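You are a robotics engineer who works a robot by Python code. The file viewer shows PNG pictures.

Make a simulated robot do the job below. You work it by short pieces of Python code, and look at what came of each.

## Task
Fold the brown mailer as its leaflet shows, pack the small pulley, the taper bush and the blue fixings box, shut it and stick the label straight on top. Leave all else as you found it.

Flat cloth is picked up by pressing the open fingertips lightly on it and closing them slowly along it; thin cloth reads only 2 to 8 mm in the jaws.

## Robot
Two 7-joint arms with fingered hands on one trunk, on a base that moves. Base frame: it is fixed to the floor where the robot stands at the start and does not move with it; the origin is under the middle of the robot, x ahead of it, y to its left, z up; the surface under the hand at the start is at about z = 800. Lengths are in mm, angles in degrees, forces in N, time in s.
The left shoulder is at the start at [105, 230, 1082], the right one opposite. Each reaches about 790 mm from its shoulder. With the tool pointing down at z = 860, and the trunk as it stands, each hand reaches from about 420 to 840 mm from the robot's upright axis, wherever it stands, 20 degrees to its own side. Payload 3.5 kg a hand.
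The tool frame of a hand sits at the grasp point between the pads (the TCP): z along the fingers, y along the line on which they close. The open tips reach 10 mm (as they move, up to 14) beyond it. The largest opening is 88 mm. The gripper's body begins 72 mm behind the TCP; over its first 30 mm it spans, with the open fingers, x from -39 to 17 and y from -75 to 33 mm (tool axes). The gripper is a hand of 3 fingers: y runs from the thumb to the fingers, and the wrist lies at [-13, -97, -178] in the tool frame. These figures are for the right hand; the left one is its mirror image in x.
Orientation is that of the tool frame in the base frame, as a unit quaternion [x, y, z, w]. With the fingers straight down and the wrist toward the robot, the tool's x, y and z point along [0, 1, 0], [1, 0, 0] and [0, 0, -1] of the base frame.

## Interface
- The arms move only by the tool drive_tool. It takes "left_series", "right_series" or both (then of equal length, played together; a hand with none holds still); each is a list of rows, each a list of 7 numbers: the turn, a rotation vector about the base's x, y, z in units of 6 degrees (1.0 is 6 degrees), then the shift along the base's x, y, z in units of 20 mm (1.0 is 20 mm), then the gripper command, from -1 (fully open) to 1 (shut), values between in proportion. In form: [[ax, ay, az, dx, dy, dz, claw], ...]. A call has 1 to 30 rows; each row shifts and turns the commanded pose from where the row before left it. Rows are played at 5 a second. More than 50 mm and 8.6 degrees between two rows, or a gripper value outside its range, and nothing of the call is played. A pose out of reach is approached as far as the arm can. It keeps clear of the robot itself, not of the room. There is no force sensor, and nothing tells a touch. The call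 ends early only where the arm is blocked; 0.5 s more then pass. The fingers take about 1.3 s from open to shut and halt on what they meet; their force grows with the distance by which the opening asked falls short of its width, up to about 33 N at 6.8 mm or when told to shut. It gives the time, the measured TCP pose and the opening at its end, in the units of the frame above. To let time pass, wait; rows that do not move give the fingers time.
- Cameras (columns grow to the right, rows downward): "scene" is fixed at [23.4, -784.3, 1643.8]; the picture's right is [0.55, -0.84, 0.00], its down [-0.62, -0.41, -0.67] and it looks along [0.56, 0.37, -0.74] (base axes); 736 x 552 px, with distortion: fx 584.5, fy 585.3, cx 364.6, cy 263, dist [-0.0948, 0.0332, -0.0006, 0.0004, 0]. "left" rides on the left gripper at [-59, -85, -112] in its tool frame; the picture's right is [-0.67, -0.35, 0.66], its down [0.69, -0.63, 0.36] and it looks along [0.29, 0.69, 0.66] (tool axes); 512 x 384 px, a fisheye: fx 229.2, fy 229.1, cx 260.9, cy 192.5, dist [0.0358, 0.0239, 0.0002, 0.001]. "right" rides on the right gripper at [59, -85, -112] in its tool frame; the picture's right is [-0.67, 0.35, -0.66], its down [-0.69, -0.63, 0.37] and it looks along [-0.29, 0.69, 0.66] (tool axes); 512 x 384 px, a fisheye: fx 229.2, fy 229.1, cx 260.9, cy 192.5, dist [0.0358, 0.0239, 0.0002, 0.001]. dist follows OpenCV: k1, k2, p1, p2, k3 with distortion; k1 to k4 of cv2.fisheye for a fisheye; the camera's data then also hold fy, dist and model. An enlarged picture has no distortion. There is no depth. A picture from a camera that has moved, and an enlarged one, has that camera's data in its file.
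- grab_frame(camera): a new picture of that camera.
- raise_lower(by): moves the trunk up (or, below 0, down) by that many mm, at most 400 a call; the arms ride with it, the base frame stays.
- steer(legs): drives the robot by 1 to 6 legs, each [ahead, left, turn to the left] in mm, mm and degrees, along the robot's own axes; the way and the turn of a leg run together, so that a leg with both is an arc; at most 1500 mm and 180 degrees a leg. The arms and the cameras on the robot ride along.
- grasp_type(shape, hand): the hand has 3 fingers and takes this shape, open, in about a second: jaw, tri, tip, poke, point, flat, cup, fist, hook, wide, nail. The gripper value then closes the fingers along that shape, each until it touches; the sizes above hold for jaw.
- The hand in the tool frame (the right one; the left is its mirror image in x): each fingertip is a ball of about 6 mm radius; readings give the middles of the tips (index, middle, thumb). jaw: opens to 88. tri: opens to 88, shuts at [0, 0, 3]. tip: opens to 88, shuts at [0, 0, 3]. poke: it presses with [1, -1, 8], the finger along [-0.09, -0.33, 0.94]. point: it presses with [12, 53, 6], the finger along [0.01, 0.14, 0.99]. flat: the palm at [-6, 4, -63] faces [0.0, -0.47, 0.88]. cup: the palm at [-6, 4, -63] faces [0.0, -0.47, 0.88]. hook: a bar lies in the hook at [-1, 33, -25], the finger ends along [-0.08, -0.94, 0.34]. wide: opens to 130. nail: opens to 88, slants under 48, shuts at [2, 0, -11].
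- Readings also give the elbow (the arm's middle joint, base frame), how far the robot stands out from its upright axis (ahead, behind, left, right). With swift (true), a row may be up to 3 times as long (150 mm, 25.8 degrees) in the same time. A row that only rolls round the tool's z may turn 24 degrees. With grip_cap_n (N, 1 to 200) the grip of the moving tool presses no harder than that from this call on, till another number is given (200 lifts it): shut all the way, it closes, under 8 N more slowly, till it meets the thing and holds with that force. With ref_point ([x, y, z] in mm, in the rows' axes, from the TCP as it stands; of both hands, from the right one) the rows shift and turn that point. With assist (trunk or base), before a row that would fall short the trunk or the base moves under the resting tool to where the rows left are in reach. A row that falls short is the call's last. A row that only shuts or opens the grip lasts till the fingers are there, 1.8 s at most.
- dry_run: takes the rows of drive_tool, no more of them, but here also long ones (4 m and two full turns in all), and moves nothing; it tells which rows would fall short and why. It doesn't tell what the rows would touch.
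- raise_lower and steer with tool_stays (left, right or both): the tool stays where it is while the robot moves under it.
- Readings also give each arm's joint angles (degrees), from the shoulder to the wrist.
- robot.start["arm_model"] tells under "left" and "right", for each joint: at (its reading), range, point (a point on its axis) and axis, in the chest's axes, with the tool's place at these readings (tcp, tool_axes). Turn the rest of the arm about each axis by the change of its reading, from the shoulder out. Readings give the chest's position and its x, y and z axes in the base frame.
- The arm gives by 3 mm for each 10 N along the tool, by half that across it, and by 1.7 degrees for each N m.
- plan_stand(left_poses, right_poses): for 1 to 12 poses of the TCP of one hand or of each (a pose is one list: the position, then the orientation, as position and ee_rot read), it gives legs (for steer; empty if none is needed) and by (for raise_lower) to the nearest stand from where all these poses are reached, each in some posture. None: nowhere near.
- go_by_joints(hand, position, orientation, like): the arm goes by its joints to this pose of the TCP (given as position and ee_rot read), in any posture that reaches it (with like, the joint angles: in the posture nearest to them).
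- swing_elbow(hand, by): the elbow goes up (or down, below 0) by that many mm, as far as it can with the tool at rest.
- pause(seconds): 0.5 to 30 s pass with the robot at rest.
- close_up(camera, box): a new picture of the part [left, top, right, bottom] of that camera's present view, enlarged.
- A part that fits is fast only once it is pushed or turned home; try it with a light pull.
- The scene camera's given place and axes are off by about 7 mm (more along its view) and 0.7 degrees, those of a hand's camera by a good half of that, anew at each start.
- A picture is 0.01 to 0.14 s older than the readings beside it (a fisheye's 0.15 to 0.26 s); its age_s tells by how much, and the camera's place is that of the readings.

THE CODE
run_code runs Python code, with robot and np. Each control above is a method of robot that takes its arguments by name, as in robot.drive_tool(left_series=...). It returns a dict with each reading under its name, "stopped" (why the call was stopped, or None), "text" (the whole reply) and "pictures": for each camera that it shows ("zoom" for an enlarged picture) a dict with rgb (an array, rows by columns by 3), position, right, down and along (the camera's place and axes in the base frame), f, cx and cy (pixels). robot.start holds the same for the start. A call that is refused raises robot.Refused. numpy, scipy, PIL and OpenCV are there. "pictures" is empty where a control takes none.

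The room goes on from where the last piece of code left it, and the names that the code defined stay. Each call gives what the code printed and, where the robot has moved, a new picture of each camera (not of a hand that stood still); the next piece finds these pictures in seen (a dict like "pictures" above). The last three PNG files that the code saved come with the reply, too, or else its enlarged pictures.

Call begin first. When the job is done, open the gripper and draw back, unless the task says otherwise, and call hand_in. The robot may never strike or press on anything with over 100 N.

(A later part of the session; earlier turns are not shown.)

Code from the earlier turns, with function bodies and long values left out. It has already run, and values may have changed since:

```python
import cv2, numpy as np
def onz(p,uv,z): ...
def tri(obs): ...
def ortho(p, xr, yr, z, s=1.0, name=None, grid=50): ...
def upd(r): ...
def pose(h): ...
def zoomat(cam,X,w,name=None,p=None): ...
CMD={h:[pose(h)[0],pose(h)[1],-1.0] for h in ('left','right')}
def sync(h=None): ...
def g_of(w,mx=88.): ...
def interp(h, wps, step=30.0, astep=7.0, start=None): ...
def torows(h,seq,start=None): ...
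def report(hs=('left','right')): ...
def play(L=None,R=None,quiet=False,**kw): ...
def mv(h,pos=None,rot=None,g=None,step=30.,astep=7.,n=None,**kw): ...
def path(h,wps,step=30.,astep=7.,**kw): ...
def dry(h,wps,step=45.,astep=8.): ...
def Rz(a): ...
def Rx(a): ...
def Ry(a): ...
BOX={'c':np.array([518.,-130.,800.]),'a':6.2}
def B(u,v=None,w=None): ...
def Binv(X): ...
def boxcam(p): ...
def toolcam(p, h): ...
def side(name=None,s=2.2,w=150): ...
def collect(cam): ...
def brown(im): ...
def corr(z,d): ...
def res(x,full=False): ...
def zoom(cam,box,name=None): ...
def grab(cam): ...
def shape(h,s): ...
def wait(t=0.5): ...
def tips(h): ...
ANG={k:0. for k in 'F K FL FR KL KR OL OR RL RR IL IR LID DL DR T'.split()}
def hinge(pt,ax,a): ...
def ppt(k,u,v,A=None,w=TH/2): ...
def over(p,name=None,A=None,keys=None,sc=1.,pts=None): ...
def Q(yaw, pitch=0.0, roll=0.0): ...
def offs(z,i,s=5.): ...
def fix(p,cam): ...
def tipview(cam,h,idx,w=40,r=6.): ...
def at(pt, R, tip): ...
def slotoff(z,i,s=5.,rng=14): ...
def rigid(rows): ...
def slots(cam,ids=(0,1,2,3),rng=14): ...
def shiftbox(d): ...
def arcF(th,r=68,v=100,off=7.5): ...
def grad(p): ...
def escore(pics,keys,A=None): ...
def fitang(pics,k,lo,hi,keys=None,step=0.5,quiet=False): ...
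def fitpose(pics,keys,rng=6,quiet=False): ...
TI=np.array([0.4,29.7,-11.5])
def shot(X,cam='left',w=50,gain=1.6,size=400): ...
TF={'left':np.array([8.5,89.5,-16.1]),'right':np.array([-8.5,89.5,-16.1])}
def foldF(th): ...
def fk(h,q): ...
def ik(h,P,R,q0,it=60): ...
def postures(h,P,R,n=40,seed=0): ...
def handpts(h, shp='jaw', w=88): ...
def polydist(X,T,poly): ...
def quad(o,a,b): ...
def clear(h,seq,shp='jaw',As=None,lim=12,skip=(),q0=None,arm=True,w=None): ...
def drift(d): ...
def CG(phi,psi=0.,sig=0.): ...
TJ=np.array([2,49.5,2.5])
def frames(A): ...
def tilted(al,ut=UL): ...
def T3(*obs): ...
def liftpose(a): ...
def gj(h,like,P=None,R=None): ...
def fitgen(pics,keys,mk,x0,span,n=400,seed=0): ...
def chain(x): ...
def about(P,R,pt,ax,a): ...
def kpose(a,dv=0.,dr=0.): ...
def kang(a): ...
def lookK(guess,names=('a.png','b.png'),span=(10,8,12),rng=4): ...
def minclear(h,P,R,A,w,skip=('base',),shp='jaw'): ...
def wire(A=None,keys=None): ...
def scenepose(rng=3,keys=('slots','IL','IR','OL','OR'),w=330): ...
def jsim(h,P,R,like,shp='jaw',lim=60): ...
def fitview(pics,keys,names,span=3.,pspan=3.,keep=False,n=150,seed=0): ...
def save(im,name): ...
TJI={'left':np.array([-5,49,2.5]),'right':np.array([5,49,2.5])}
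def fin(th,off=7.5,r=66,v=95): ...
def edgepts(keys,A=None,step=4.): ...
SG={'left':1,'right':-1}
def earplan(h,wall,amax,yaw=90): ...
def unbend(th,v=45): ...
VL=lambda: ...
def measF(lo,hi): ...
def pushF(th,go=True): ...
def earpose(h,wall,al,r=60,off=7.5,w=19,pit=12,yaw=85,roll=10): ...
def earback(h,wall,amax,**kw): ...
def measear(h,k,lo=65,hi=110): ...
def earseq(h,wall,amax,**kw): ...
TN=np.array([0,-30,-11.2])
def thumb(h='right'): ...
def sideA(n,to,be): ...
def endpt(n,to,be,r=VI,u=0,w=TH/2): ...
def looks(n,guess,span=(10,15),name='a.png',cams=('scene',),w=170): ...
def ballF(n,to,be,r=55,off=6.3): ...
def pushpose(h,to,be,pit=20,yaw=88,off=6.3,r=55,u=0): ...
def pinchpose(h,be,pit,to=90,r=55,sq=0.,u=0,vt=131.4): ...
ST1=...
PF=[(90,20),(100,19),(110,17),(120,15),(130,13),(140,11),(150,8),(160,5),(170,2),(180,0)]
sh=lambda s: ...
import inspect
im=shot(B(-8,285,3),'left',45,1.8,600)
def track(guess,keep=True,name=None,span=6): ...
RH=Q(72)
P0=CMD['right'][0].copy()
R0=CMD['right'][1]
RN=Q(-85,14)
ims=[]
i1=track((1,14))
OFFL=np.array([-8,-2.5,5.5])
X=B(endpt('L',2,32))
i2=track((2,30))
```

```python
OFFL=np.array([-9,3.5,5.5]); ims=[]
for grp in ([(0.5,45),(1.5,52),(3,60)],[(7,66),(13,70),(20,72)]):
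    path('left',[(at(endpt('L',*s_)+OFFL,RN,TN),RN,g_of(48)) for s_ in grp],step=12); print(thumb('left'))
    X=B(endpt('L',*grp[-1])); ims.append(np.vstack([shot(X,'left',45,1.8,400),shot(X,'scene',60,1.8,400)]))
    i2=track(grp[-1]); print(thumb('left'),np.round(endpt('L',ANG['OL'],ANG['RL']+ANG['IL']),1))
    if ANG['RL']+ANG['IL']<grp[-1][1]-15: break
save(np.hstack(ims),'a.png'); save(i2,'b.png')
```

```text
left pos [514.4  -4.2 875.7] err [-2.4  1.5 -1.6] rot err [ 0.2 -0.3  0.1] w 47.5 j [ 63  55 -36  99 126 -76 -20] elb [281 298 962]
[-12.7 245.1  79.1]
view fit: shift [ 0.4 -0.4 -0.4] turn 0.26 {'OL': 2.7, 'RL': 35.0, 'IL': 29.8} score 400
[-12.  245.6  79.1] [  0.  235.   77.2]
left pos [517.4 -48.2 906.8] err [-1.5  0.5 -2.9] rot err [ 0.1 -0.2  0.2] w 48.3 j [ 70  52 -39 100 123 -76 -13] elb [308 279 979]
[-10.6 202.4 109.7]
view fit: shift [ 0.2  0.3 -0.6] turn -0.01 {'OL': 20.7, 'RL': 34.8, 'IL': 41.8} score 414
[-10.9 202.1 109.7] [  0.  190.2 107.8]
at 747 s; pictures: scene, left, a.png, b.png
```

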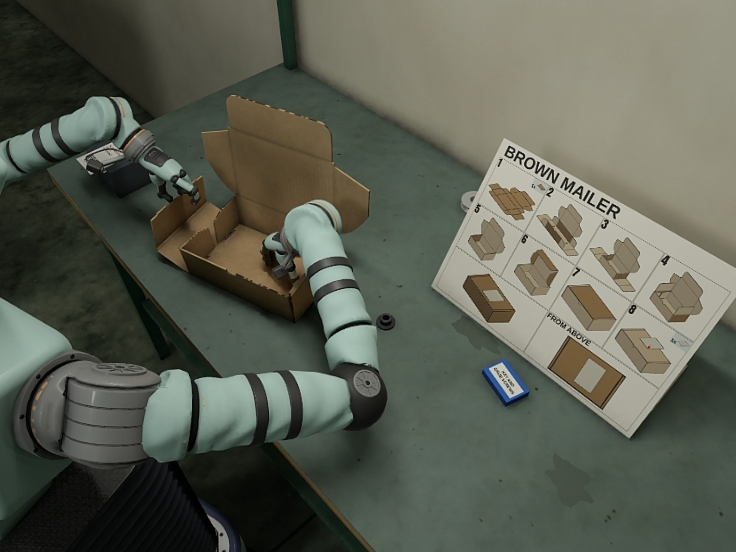

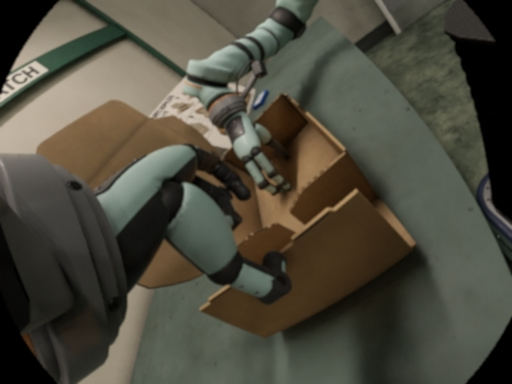

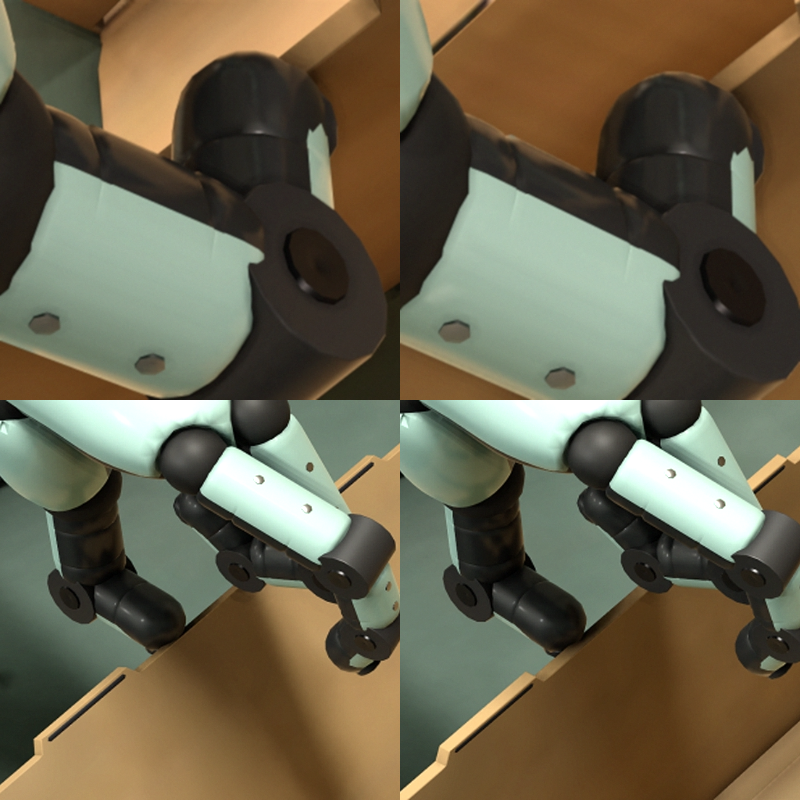

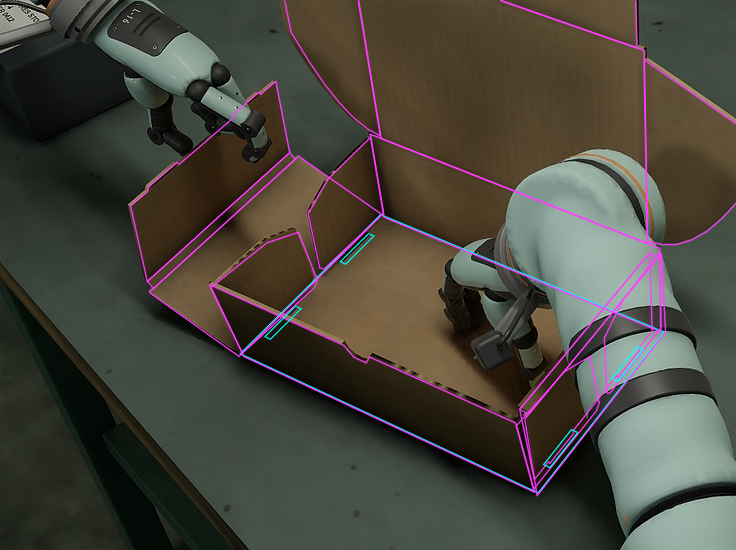

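```python
def thpt(to,be,al=-1.,pe=10.5):
    a=np.radians(to+be); return endpt('L',to,be)+[-9,al*np.cos(a)+pe*np.sin(a),al*np.sin(a)-pe*np.cos(a)+2.5]
print(thpt(20.7,76.6))
ims=[]
for grp in ([(26,75),(32,73),(38,71)],[(44,69),(50,67),(56,65)]):
    path('left',[(at(thpt(*s_,al=-2,pe=10),RN,TN),RN,g_of(48)) for s_ in grp],step=14); print(thumb('left'))
    X=B(endpt('L',*grp[-1])); ims.append(np.vstack([shot(X,'left',45,1.8,400),shot(X,'scene',60,1.8,400)]))
    i2=track(grp[-1]); print(thumb('left'),np.round(endpt('L',ANG['OL'],ANG['RL']+ANG['IL']),1))
    if ANG['RL']+ANG['IL']<grp[-1][1]-15: break
save(np.hstack(ims),'a.png'); save(i2,'b.png')
```

```text
[ -9.   200.75 110.73]
left pos [519.1 -78.1 924.7] err [-1.8 -1.2 -1.4] rot err [ 0.2 -0.2  0.2] w 47.1 j [ 74  49 -41  99 121 -75  -8] elb [326 258 987]
[-11.2 170.7 128.1]
view fit: shift [ 0.9  0.7 -0.6] turn 0.49 {'OL': 44.7, 'RL': 34.6, 'IL': 39.3} score 275
[-10.6 170.1 128.1] [  0.  144.3 127.5]
left pos [ 521.9 -109.9  935.9] err [-0.9  0.4 -2.6] rot err [ 0.1 -0.2  0.2] w 47.8 j [ 78  45 -43  97 119 -75  -5] elb [340 242 992]
[-10.2 138.6 139.2]
view fit: shift [ 0.2  0.4 -0.6] turn 0.13 {'OL': 65.2, 'RL': 32.0, 'IL': 37.8} score 281
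[-10.1 138.2 139.2] [  0.  102.5 130.6]
at 750 s; pictures: scene, left, a.png, b.png
```

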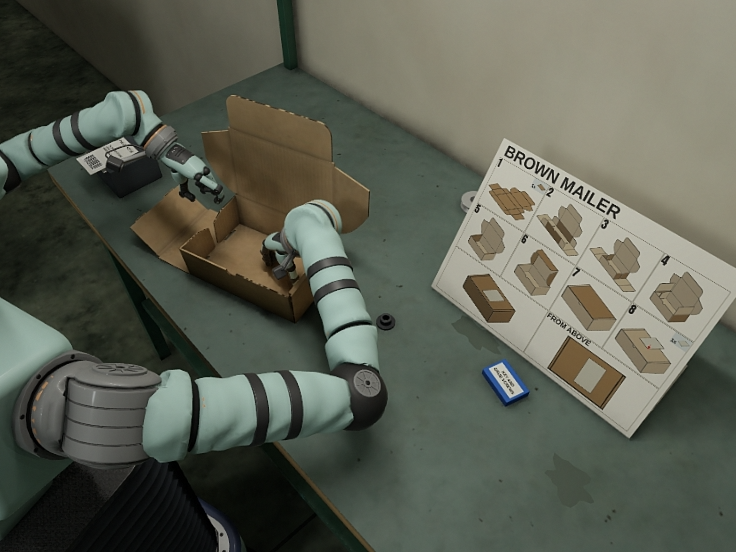

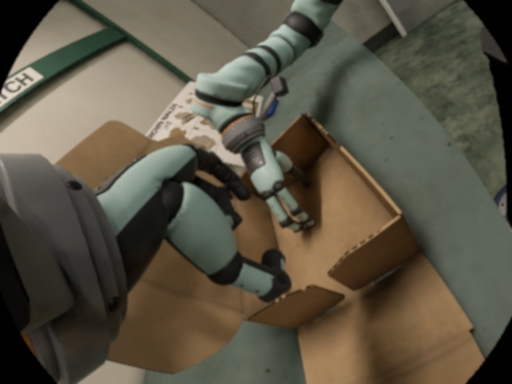

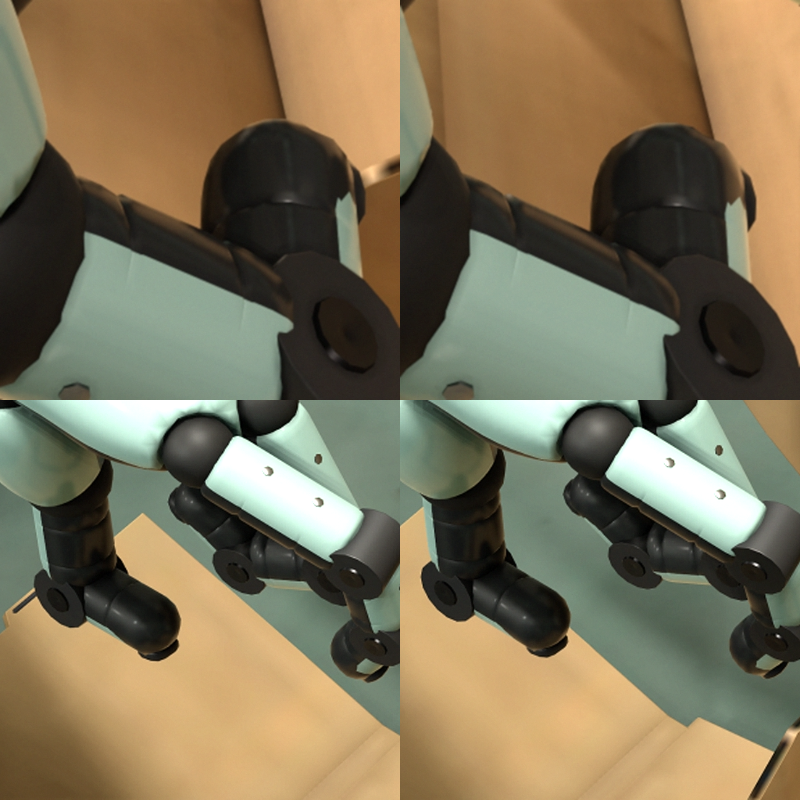

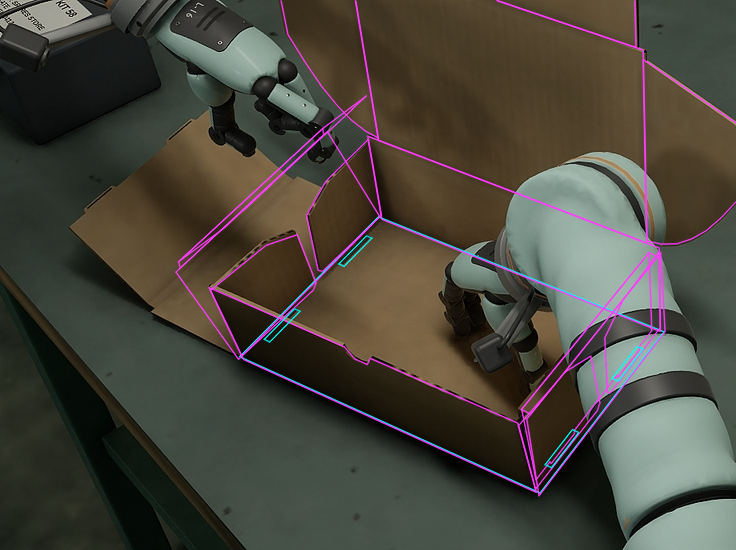

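```python
i2=track((6,28),span=8); save(i2,'b.png'); print(np.round(endpt('L',ANG['OL'],ANG['RL']+ANG['IL']),1),BOX)
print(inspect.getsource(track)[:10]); print(TJ,TJI,TF,TI,SG)
```

```text
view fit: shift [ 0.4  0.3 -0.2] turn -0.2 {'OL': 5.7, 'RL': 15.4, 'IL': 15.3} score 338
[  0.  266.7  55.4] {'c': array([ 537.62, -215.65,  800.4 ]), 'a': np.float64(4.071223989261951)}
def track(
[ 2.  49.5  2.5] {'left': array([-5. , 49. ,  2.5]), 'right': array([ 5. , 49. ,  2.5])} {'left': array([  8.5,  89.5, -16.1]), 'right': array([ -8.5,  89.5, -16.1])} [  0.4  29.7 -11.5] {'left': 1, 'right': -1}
at 750 s; pictures: b.png
```

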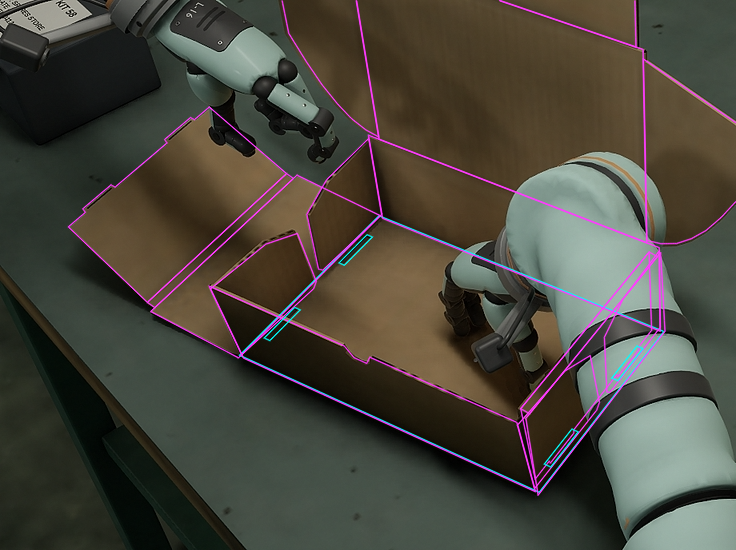

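```python
RN=Q(-85,14); g48=g_of(48)
st=(5.7,30.7)
print(thpt(*st,al=14,pe=14),thpt(*st,al=-10,pe=13))
path('left',[(at([-9,230,135],RN,TN),RN,g48),(at([-9,288,95],RN,TN),RN,g48),(at([-9,290,50],RN,TN),RN,g48),(at(thpt(*st,al=8,pe=16),RN,TN),RN,g48)],step=28)
mv('left',at(thpt(*st,al=-9,pe=13),RN,TN),RN,g48,n=3); print(thumb('left'))
ims=[]; X=B(endpt('L',*st)); ims.append(np.vstack([shot(X,'left',50,1.8,400),shot(X,'scene',60,1.8,400)]))
grp=[(8,40),(12,47),(18,52)]
path('left',[(at(thpt(*s_,al=-11,pe=9),RN,TN),RN,g48) for s_ in grp],step=12); print(thumb('left'))
X=B(endpt('L',*grp[-1])); ims.append(np.vstack([shot(X,'left',50,1.8,400),shot(X,'scene',60,1.8,400)]))
i2=track(grp[-1]); print(thumb('left'),np.round(endpt('L',ANG['OL'],ANG['RL']+ANG['IL']),1))
save(np.hstack(ims),'a.png'); save(i2,'b.png')
```

```text
[ -9.   286.28  54.87] [ -9.   266.37  41.44]
left pos [511.5  36.6 843.2] err [-2.1  2.4 -3.3] rot err [-0.  -0.3  0.1] w 47.8 j [ 56  58 -33  97 128 -77 -29] elb [252 317 952]
left pos [514.6  19.4 836.4] err [-0.1  0.6 -2.4] rot err [-0.  -0.3 -0. ] w 47.8 j [ 57  55 -34  97 125 -76 -27] elb [260 308 943]
[ -9.3 267.4  39.7]
left pos [516.8 -14.5 880.6] err [-0.4  1.5 -4.8] rot err [-0.  -0.4  0.1] w 48.1 j [ 64  54 -36  99 124 -76 -19] elb [285 297 964]
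[ -9.9 235.3  83.7]
view fit: shift [ 0.5 -0.7  0.5] turn -0.36 {'OL': 19.6, 'RL': 25.9, 'IL': 20.0} score 407
[-11.8 236.   83.7] [  0.  232.3  99.2]
at 755 s; pictures: scene, left, a.png, b.png
```

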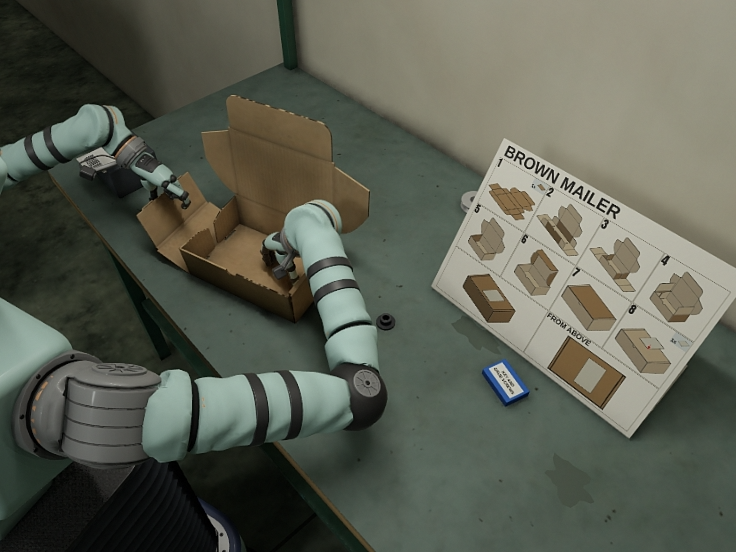

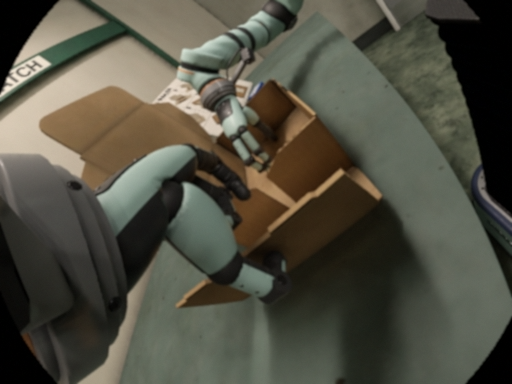

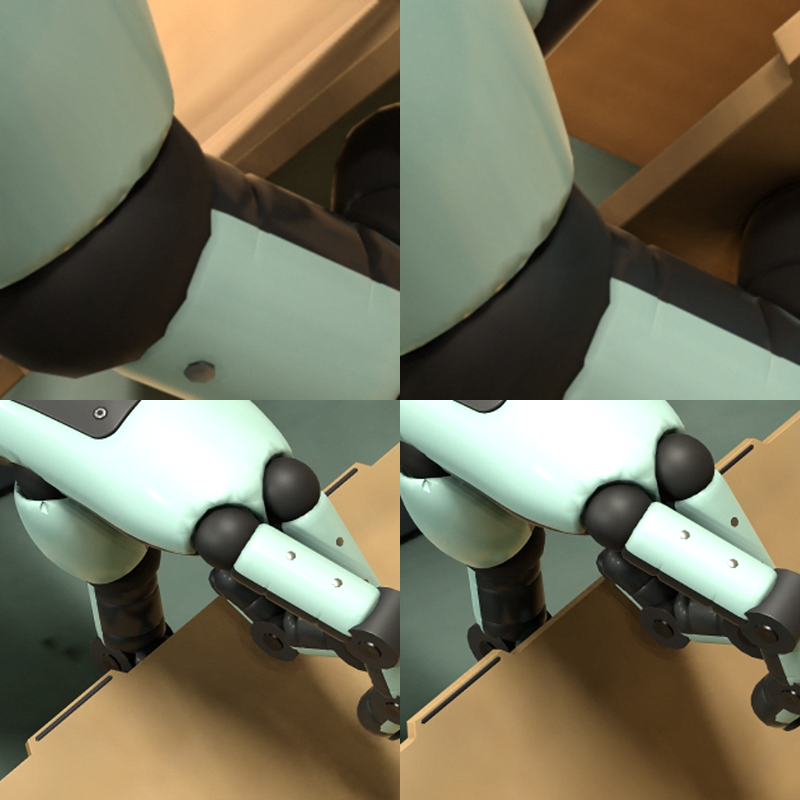

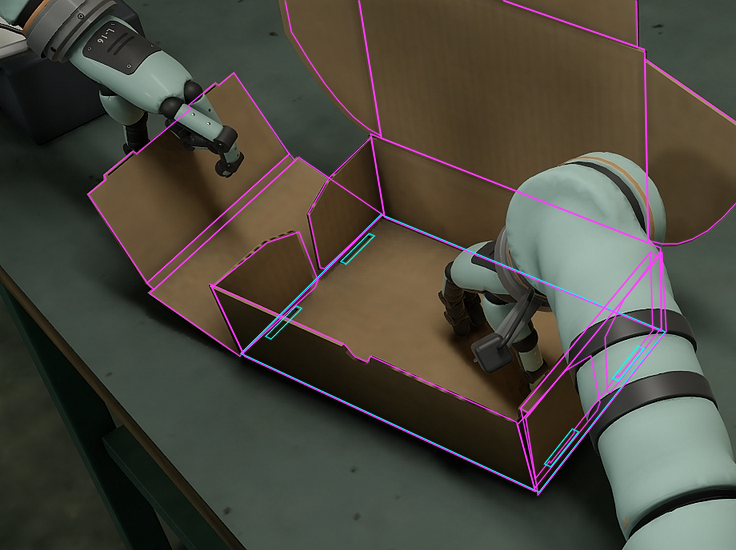

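```python
grp=[(26,53),(34,55),(42,55),(50,55),(58,55)]
path('left',[(at(thpt(*s_,al=-14,pe=8),RN,TN),RN,g48) for s_ in grp],step=16); print(thumb('left'))
i1=track(grp[-1]); print(thumb('left'),np.round(endpt('L',ANG['OL'],ANG['RL']+ANG['IL']),1))
grp=[(50,48),(40,42),(32,36),(26,32),(22,28)]
path('left',[(at(thpt(*s_,al=-14,pe=9),RN,TN),RN,g48) for s_ in grp]+[(at(thpt(22,28,al=-8,pe=22),RN,TN),RN,g48)],step=18); print(thumb('left'))
i2=track((26,33),span=8); print(thumb('left'),np.round(endpt('L',ANG['OL'],ANG['RL']+ANG['IL']),1))
save(np.vstack([i1,i2]),'b.png')
```

```text
left pos [523.3 -97.1 927.7] err [-1.2  2.4 -3.8] rot err [ 0.1 -0.3  0.1] w 48.1 j [ 76  46 -42  98 119 -74  -6] elb [335 247 990]
[-10.7 153.1 130.9]
view fit: shift [ 0.5  2.4 -0.8] turn 0.76 {'OL': 60.2, 'RL': 23.1, 'IL': 33.2} score 399
[ -9.2 150.9 130.9] [  0.  129.2 141.6]
left pos [513.4  14.8 866.7] err [-0.9  1.3 -3.3] rot err [-0.1 -0.4 -0. ] w 48.1 j [ 60  57 -34  99 127 -77 -24] elb [267 309 955]
[-10.3 263.2  69.7]
view fit: shift [-1.  -2.4 -0.9] turn -0.61 {'OL': 23.1, 'RL': 15.3, 'IL': 14.5} score 399
[-12.1 265.5  69.7] [  0.  245.   94.8]
at 760 s; pictures: scene, left, b.png
```

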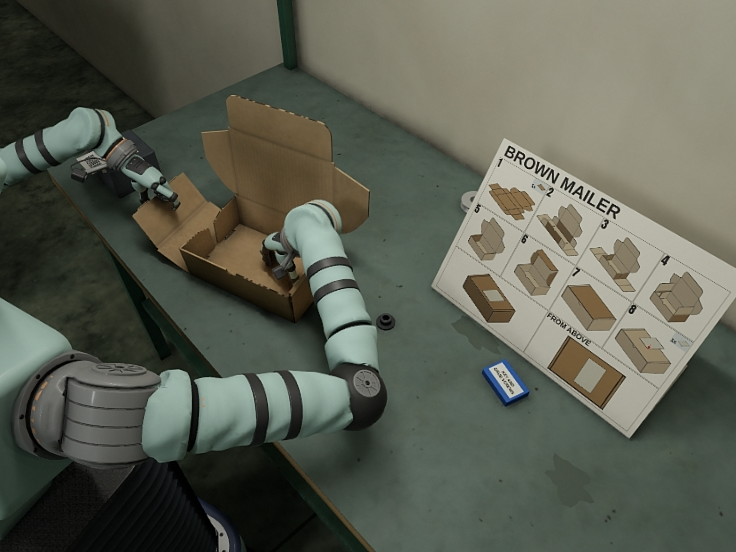

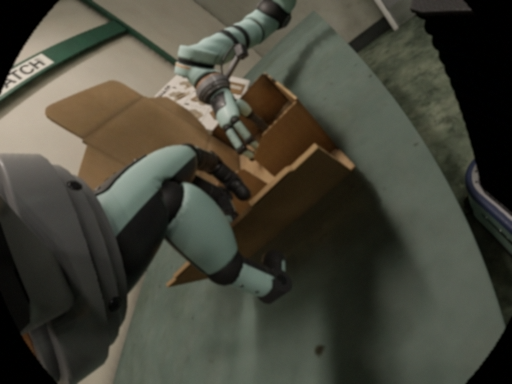

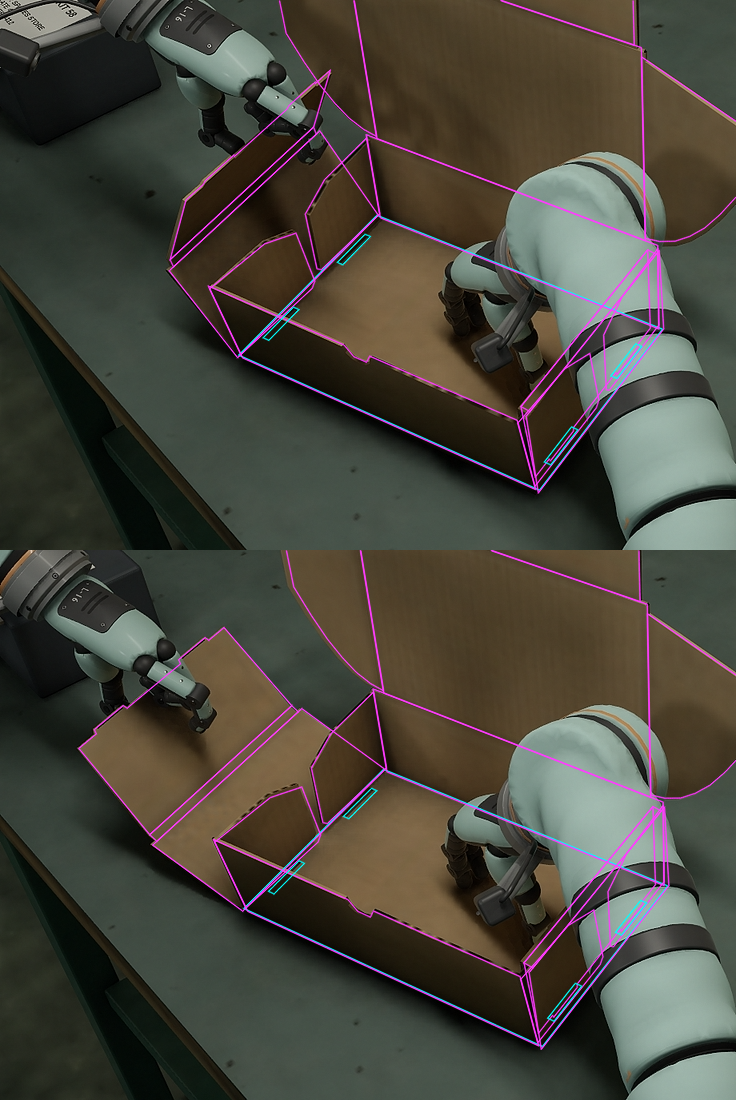

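```python
path('left',[(at([-9,272,90],RN,TN),RN,g48),(at([-9,285,135],RN,TN),RN,g48)],step=25)
preL=[pushpose('left',23,30,26,80,off=22,r=110),pushpose('left',23,30,26,80,off=20,r=55)]
n=len(ST1); seqL=[pushpose('left',to,be,pit=26-6*min(1,i/10),yaw=80+8*min(1,i/10)) for i,(to,be) in enumerate([(26,34),(30,40)]+ST1[2:])]
stsL=[(23,30),(23,30),(26,34),(30,40)]+ST1[2:]
pinL=[pinchpose('left',be,pit) for be,pit in PF]
clear('left',[s[:2] for s in preL+seqL],'jaw',As=[sideA('L',*s) for s in stsL],lim=14,skip=('IL',))
print(dry('left',preL+seqL[::2]+[seqL[-1]]+pinL[::2]+[pinL[-1]]))
```

```text
left pos [516.6  38.7 928.3] err [ 2.1  2.8 -3.5] rot err [-0.  -0.4 -0. ] w 48.1 j [ 65  62 -32  98 136 -83 -20] elb [270 321 994]
Traceback (most recent call last):
  File "code122", line 6, in <module>
    clear('left',[s[:2] for s in preL+seqL],'jaw',As=[sideA('L',*s) for s in stsL],lim=14,skip=('IL',))
    ~~~~~^^^^^^^^^^^^^^^^^^^^^^^^^^^^^^^^^^^^^^^^^^^^^^^^^^^^^^^^^^^^^^^^^^^^^^^^^^^^^^^^^^^^^^^^^^^^^^
ValueError: not enough values to unpack (expected 3, got 2)
at 761 s; pictures: scene, left
```

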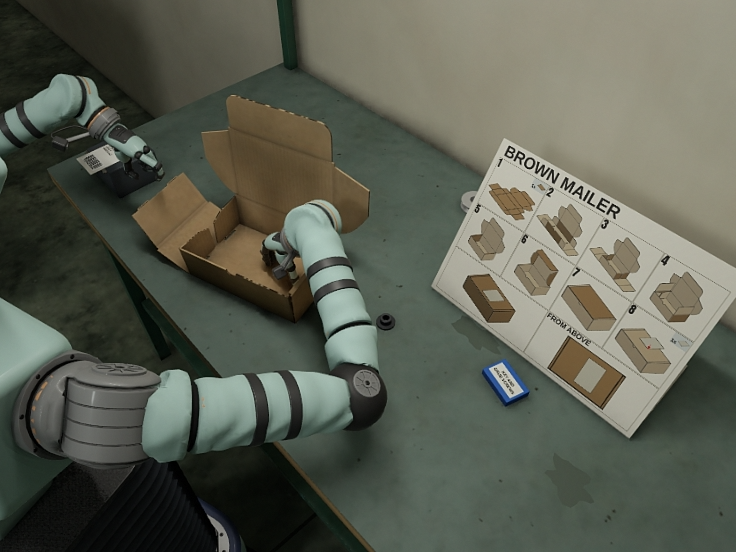

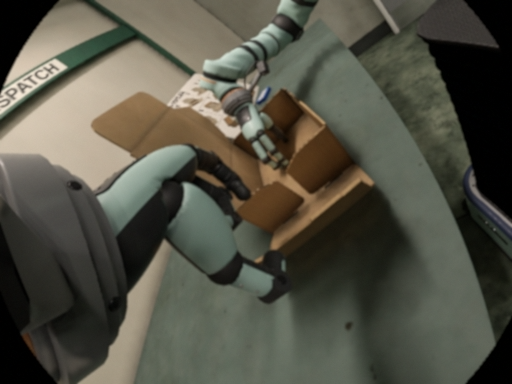

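```python
clear('left',preL+seqL,'jaw',As=[sideA('L',*s) for s in stsL],lim=25,skip=('IL',))
print(dry('left',preL+seqL[::2]+[seqL[-1]]+pinL[::2]+[pinL[-1]]))
for s in preL: print(np.round(s[0]),np.round(s[0]+s[1].apply([0,-50,1])))
```

```text
left 18 rows; ik err 0.4 q [ 69  42 -42  92 120 -69 -21] | thumbtip/table 16.9@1
every row is in reach
left fingertips at the last pose, as now bent (base frame): [[529.0, -125.0, 834.0], [535.0, -92.0, 864.0], [526.0, -64.0, 835.0]]
[506. 112. 890.] [495. 155. 868.]
[508.  77. 848.] [497. 120. 825.]
at 761 s; pictures: scene
```

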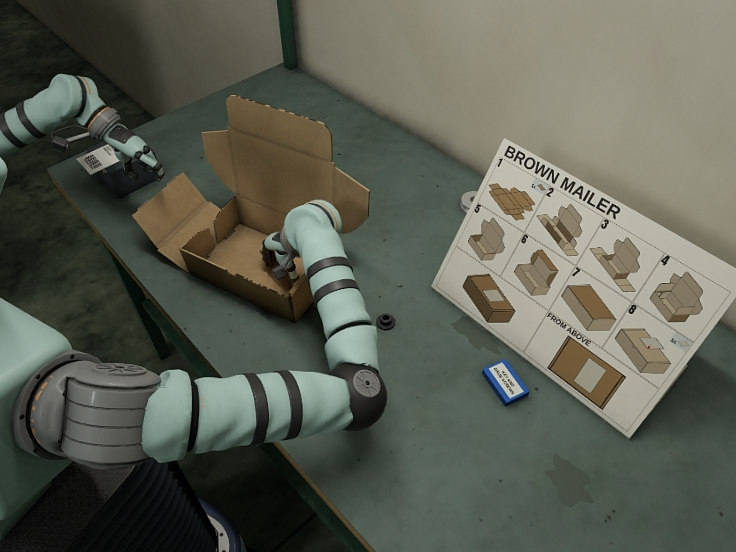

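```python
mv('left',preL[0][0]+[0,-15,45],preL[0][1],g48)
shape('left','jaw')
path('left',preL,step=22)
path('left',seqL[:7],step=16)
i1=track(stsL[8],span=8); print(stsL[8],np.round(Binv(tips('left')),1))
save(i1,'b.png')
```

```text
left pos [507.   99.1 931.3] err [ 1.4  2.4 -4.1] rot err [ 0.2 -0.2  0.1] w 48.1 j [ 50  67 -19  97 146 -78 -32] elb [219 352 976]
left pos [508.7  77.3 843.8] err [ 0.8  0.2 -3.9] rot err [ 0.1 -0.2 -0. ] w 81.0 j [ 43  59 -21  96 137 -74 -40] elb [211 335 927]
left pos [519.7 -18.  909.9] err [ 1.6  1.4 -2.3] rot err [-0.   0.  -0.2] w 79.8 j [ 62  54 -31  99 130 -74 -23] elb [278 299 956]
view fit: shift [-0.2 -0.1 -0.3] turn 0.01 {'OL': 62.2, 'RL': 25.5, 'IL': 25.6} score 440
(59, 52) [[ -5.3 153.  126.4]
 [ 10.  152.8 126. ]
 [ -8.4 244.5  90. ]]
at 767 s; pictures: scene, left, b.png
```

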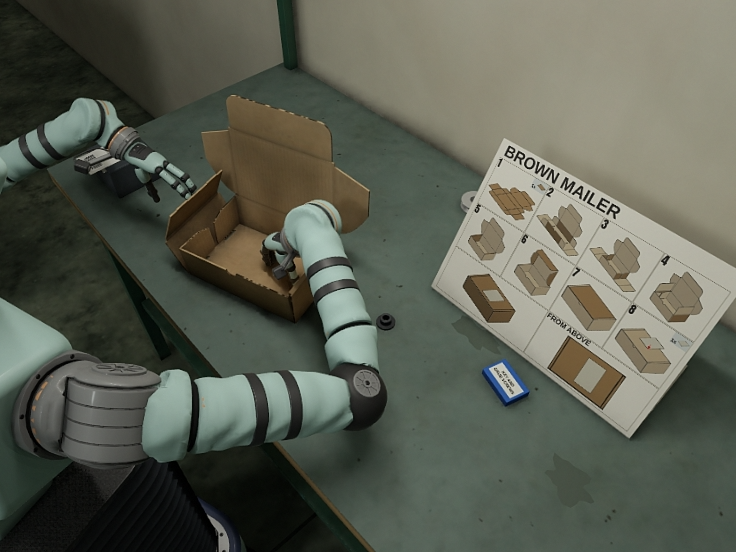

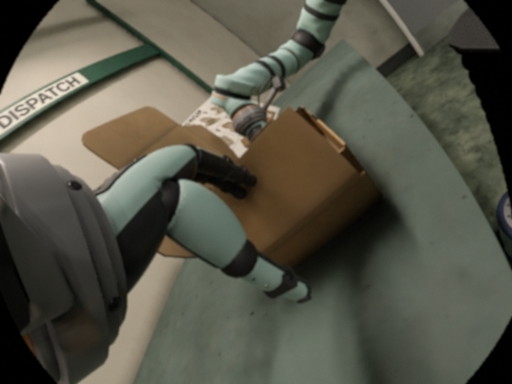

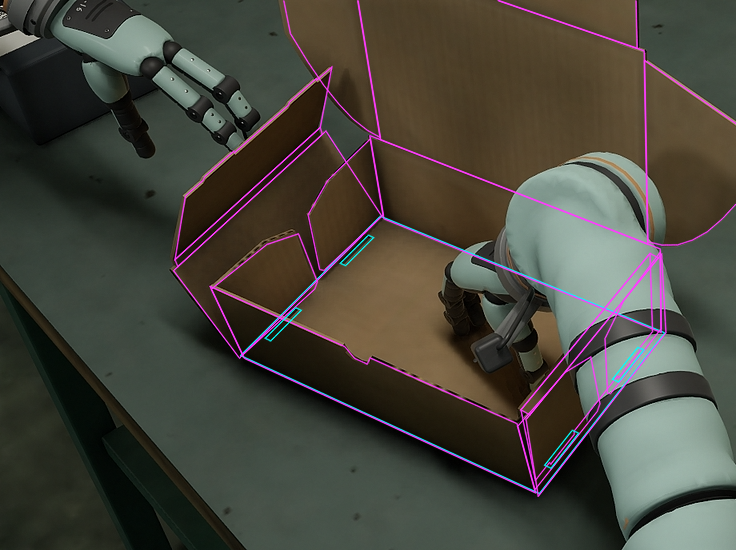

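```python
path('left',seqL[7:12],step=16)
i1=track(stsL[13],span=6); print(stsL[13],np.round(Binv(tips('left')),1))
path('left',seqL[12:],step=14)
i2=track(stsL[-1],span=6); print(stsL[-1],np.round(Binv(tips('left')),1))
save(np.vstack([i1,i2]),'b.png')
```

```text
left pos [524.2 -86.1 906.5] err [-1.   0.2 -2.5] rot err [ 0.1 -0.2  0. ] w 82.2 j [ 69  45 -38  96 123 -73 -18] elb [318 257 960]
view fit: shift [ 0.2  0.1 -0.3] turn -0.03 {'OL': 87.6, 'RL': 35.6, 'IL': 27.6} score 416
(88, 56) [[ -8.1  84.1 121. ]
 [  5.9  83.2 121.1]
 [ -6.3 177.1  88.6]]
left pos [ 525.3 -104.4  875.4] err [-1.2  1.3 -1.5] rot err [-0.1 -0.3 -0.1] w 81.8 j [ 67  42 -40  94 118 -70 -20] elb [322 240 940]
view fit: shift [1.  1.4 0.1] turn -0.11 {'OL': 89.6, 'RL': 45.8, 'IL': 46.9} score 398
(90, 90) [[ -9.5  63.7  89.7]
 [  5.5  62.8  90.2]
 [ -7.6 157.3  57.4]]
at 771 s; pictures: scene, left, b.png
```

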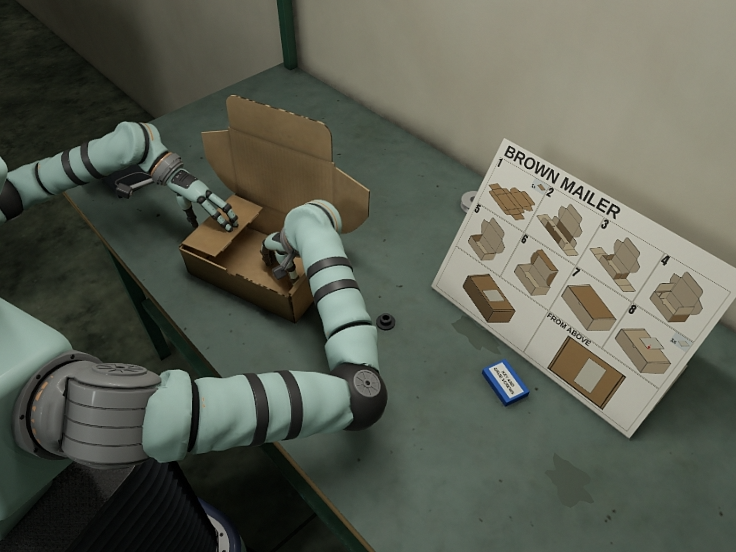

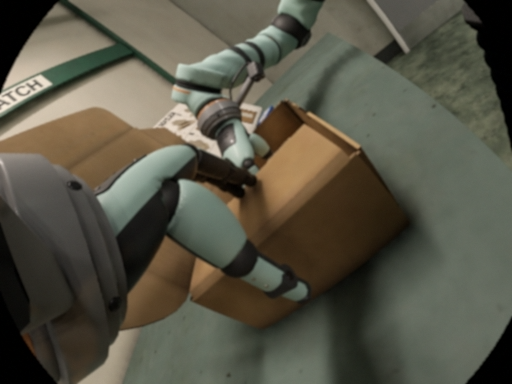

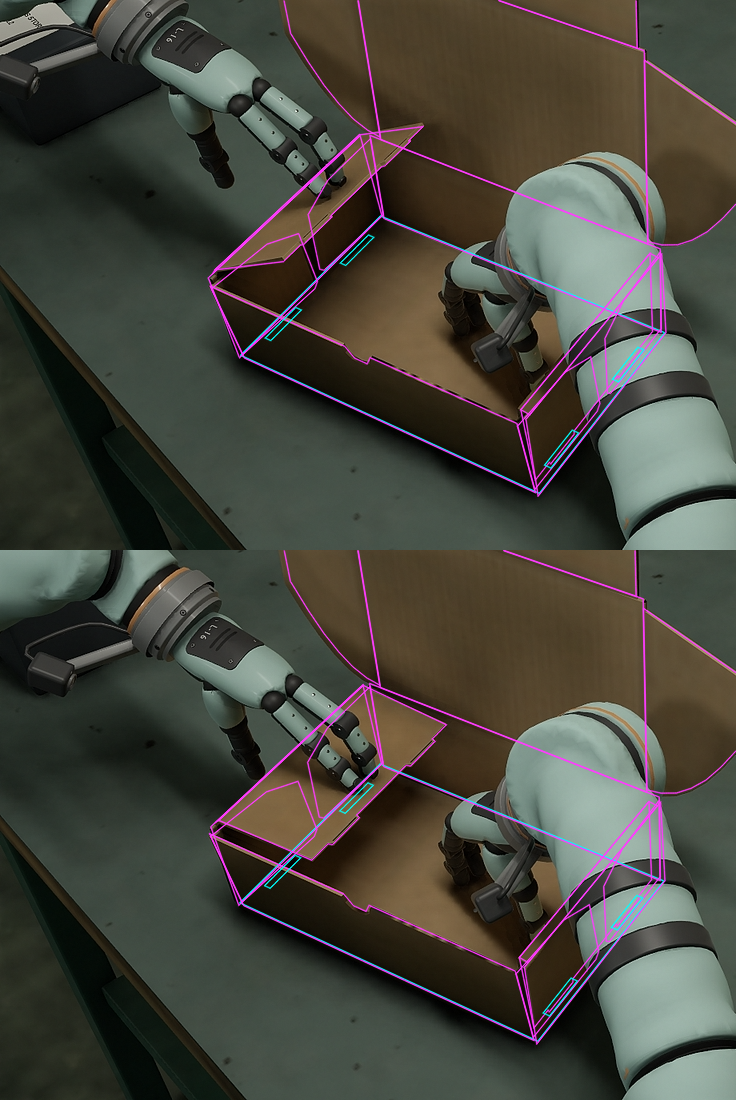

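```python
pinL=[pinchpose('left',be,pit) for be,pit in PF]
pinL=[(p+[0,0,1.5+0.25*i],r,g) for i,(p,r,g) in enumerate(pinL)]
print([round((1-g)/2*88,1) for p,r,g in pinL])
path('left',pinL[:4],step=10,grip_cap_n=15)
i1=track((90,120),span=6); print(np.round(Binv(tips('left')),1))
pinL=[pinchpose('left',be,pit) for be,pit in PF]
pinL=[(p+[0,0,1.5+0.25*i],r,g) for i,(p,r,g) in enumerate(pinL)]
path('left',pinL[4:8],step=10)
i2=track((90,160),span=6); print(np.round(Binv(tips('left')),1))
save(np.vstack([i1,i2]),'b.png')
```

```text
[58.7, 59.2, 57.5, 54.1, 49.3, 43.1, 35.6, 27.3, 18.3, 8.9]
left pos [ 529.8 -112.4  857.1] err [-1.2  3.1 -1. ] rot err [ 0.2 -0.3  0. ] w 52.7 j [ 70  39 -44  90 118 -74 -20] elb [330 222 945]
view fit: shift [-0.6  1.4  0.6] turn 0.2 {'OL': 90.8, 'RL': 57.4, 'IL': 60.7} score 378
[[ -5.4  69.6  62.3]
 [  8.   66.7  62.5]
 [ -0.7 132.   46.8]]
left pos [ 527.4 -100.9  831.1] err [-1.7  1.5 -4.8] rot err [-0.  -0.1 -0. ] w 35.1 j [ 74  40 -49  90 114 -77 -14] elb [338 221 960]
view fit: shift [ 0.8 -0.8  0.2] turn 0.08 {'OL': 90.5, 'RL': 72.3, 'IL': 87.6} score 347
[[ -8.7  92.7  29.6]
 [  5.8  90.3  30.7]
 [ -4.1 133.8  27.2]]
at 775 s; pictures: scene, left, b.png
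```

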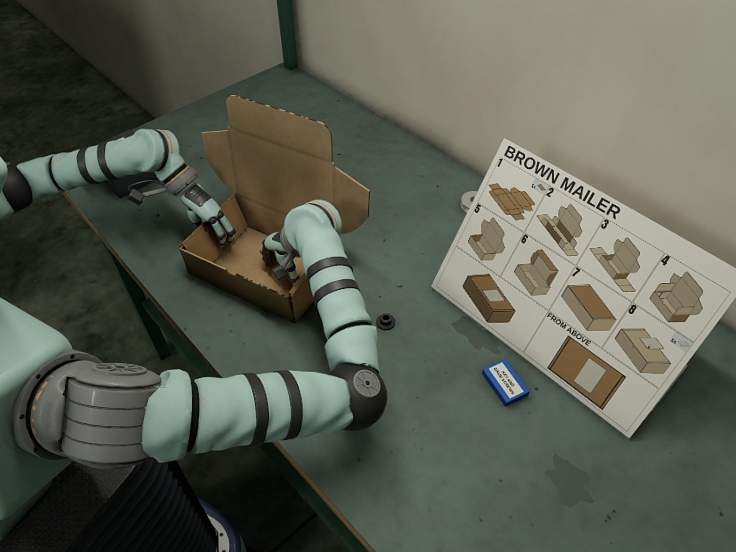

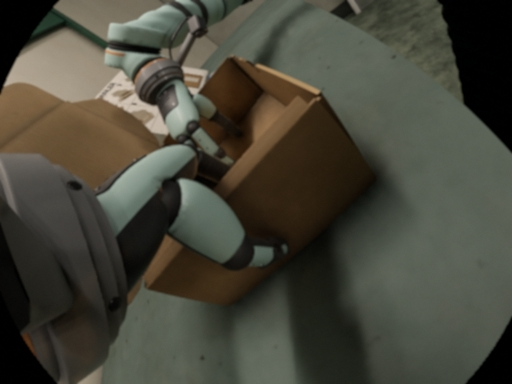

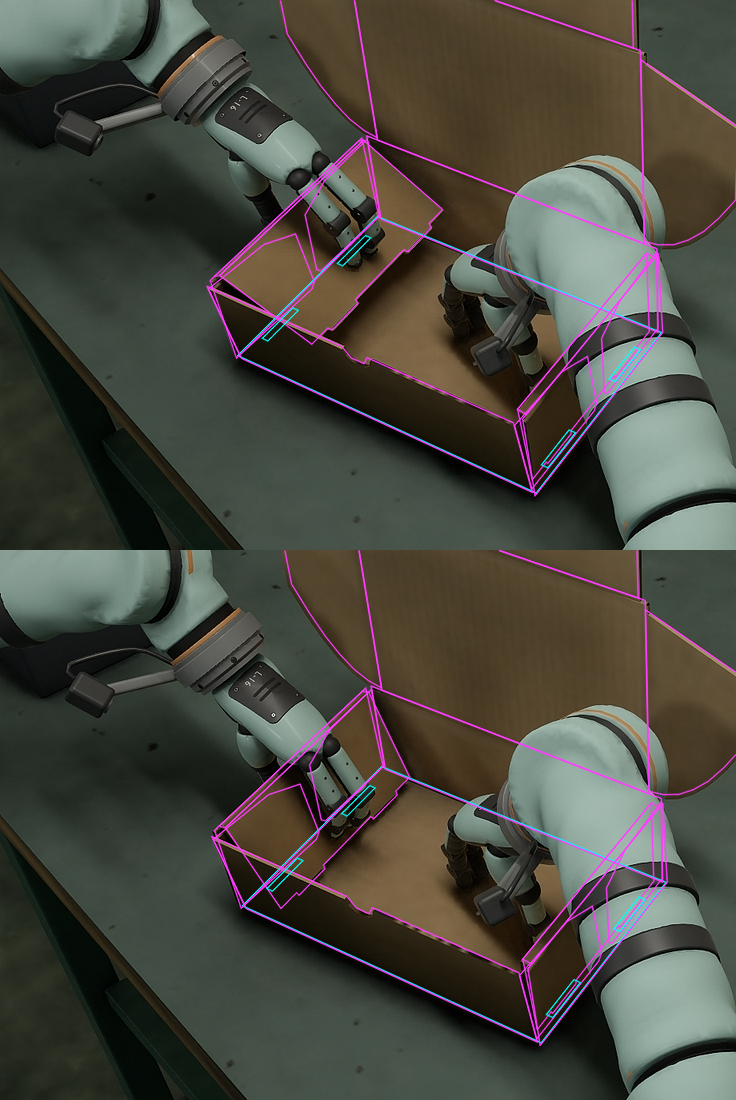

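```python
z1=zoomat('right',B(0,105,20),110); save(np.clip(z1['rgb']*1.7,0,255).astype(np.uint8),'a.png')
z2=zoomat('scene',B(20,105,20),70); save(np.clip(z2['rgb']*2.2,0,255).astype(np.uint8),'b.png')
```

```text
at 775 s; pictures: a.png, b.png
```

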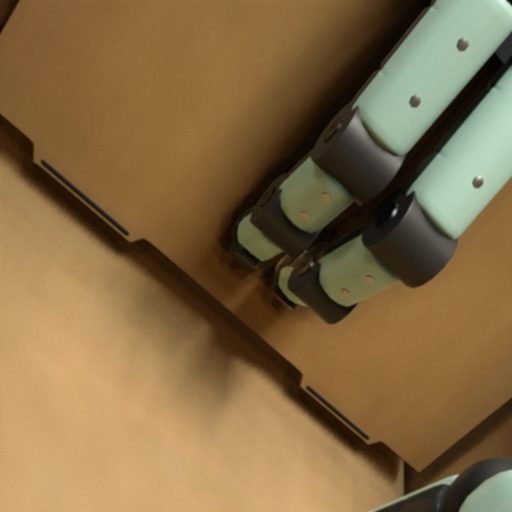

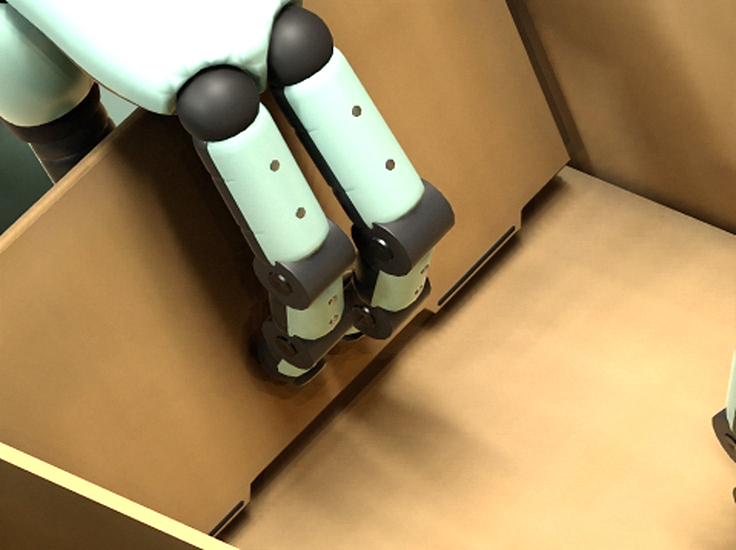

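```python
p9,r9,_=pinchpose('left',172,1.5)
mv('left',p9+[0,0,7.5],r9,g_of(14),n=4,grip_cap_n=20)
mv('left',p9+[0,0,7.5],r9,1.0,n=1)
print(np.round(Binv(tips('left')),1))
z1=zoomat('right',B(0,110,20),110); z2=zoomat('scene',B(20,110,20),70)
save(np.hstack([cv2.resize(np.clip(z1['rgb']*1.7,0,255).astype(np.uint8),(550,550)),np.clip(z2['rgb']*2.2,0,255).astype(np.uint8)[:550]]),'a.png')
```

```text
left pos [527.6 -92.6 831.3] err [-1.9  5.4 -5.2] rot err [ 0.  -0.1  0. ] w 14.2 j [ 76  40 -51  90 114 -80 -12] elb [339 220 970]
left pos [527.6 -92.6 831.1] err [-1.9  5.4 -5.4] rot err [ 0.1 -0.2  0. ] w 11.5 j [ 76  40 -51  90 114 -80 -12] elb [342 219 968]
[[ -6.5 115.4  29.1]
 [  5.8 113.7  29.8]
 [ -3.1 132.   28.4]]
at 777 s; pictures: scene, left, a.png
```

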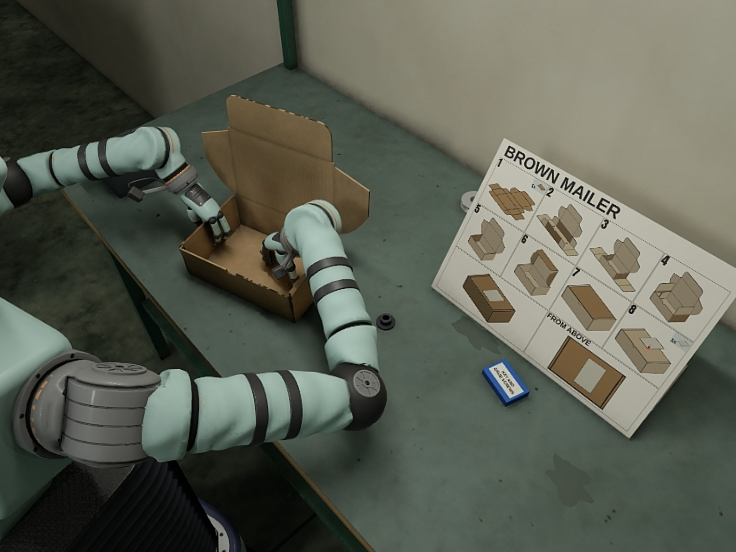

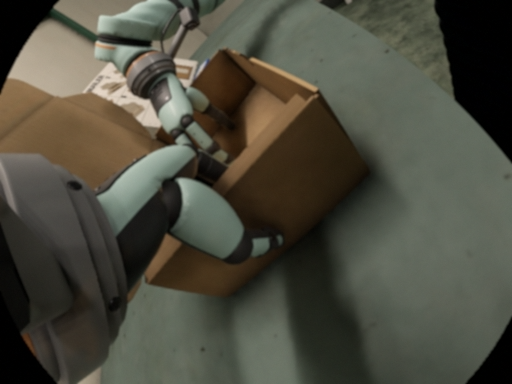

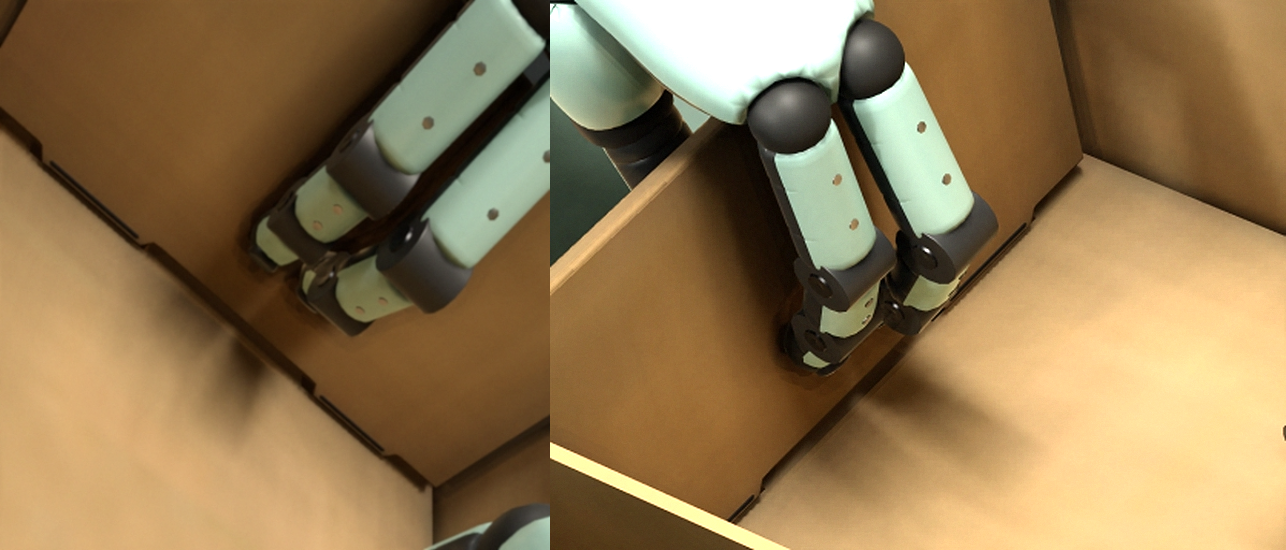

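```python
Pc,Rc,_=CMD['left']
mv('left',Pc+Rz(BOX['a']).apply([0,4.5,0]),Rc,1.0,n=2,grip_cap_n=24)
mv('left',CMD['left'][0]+[0,0,-3],Rc,1.0,n=2)
print(np.round(Binv(tips('left')),1))
def look2():
    z1=zoomat('right',B(0,112,15),100); z2=zoomat('scene',B(20,112,15),60)
    return np.hstack([cv2.resize(np.clip(z1['rgb']*1.9,0,255).astype(np.uint8),(550,550)),cv2.resize(np.clip(z2['rgb']*2.2,0,255).astype(np.uint8),(736,550))])
save(look2(),'a.png')
```

```text
left pos [528.4 -91.4 830.7] err [-0.8  2.1 -5.8] rot err [0.  0.1 0.2] w 10.7 j [ 75  40 -51  90 114 -80 -12] elb [340 222 969]
left pos [528.2 -91.3 830.2] err [-1.   2.2 -3.3] rot err [-0.1 -0.1  0. ] w 10.3 j [ 75  40 -51  90 114 -80 -12] elb [337 225 969]
[[ -7.6 116.   27.4]
 [  6.5 114.9  29. ]
 [ -2.6 131.7  28.2]]
at 778 s; pictures: scene, a.png
```

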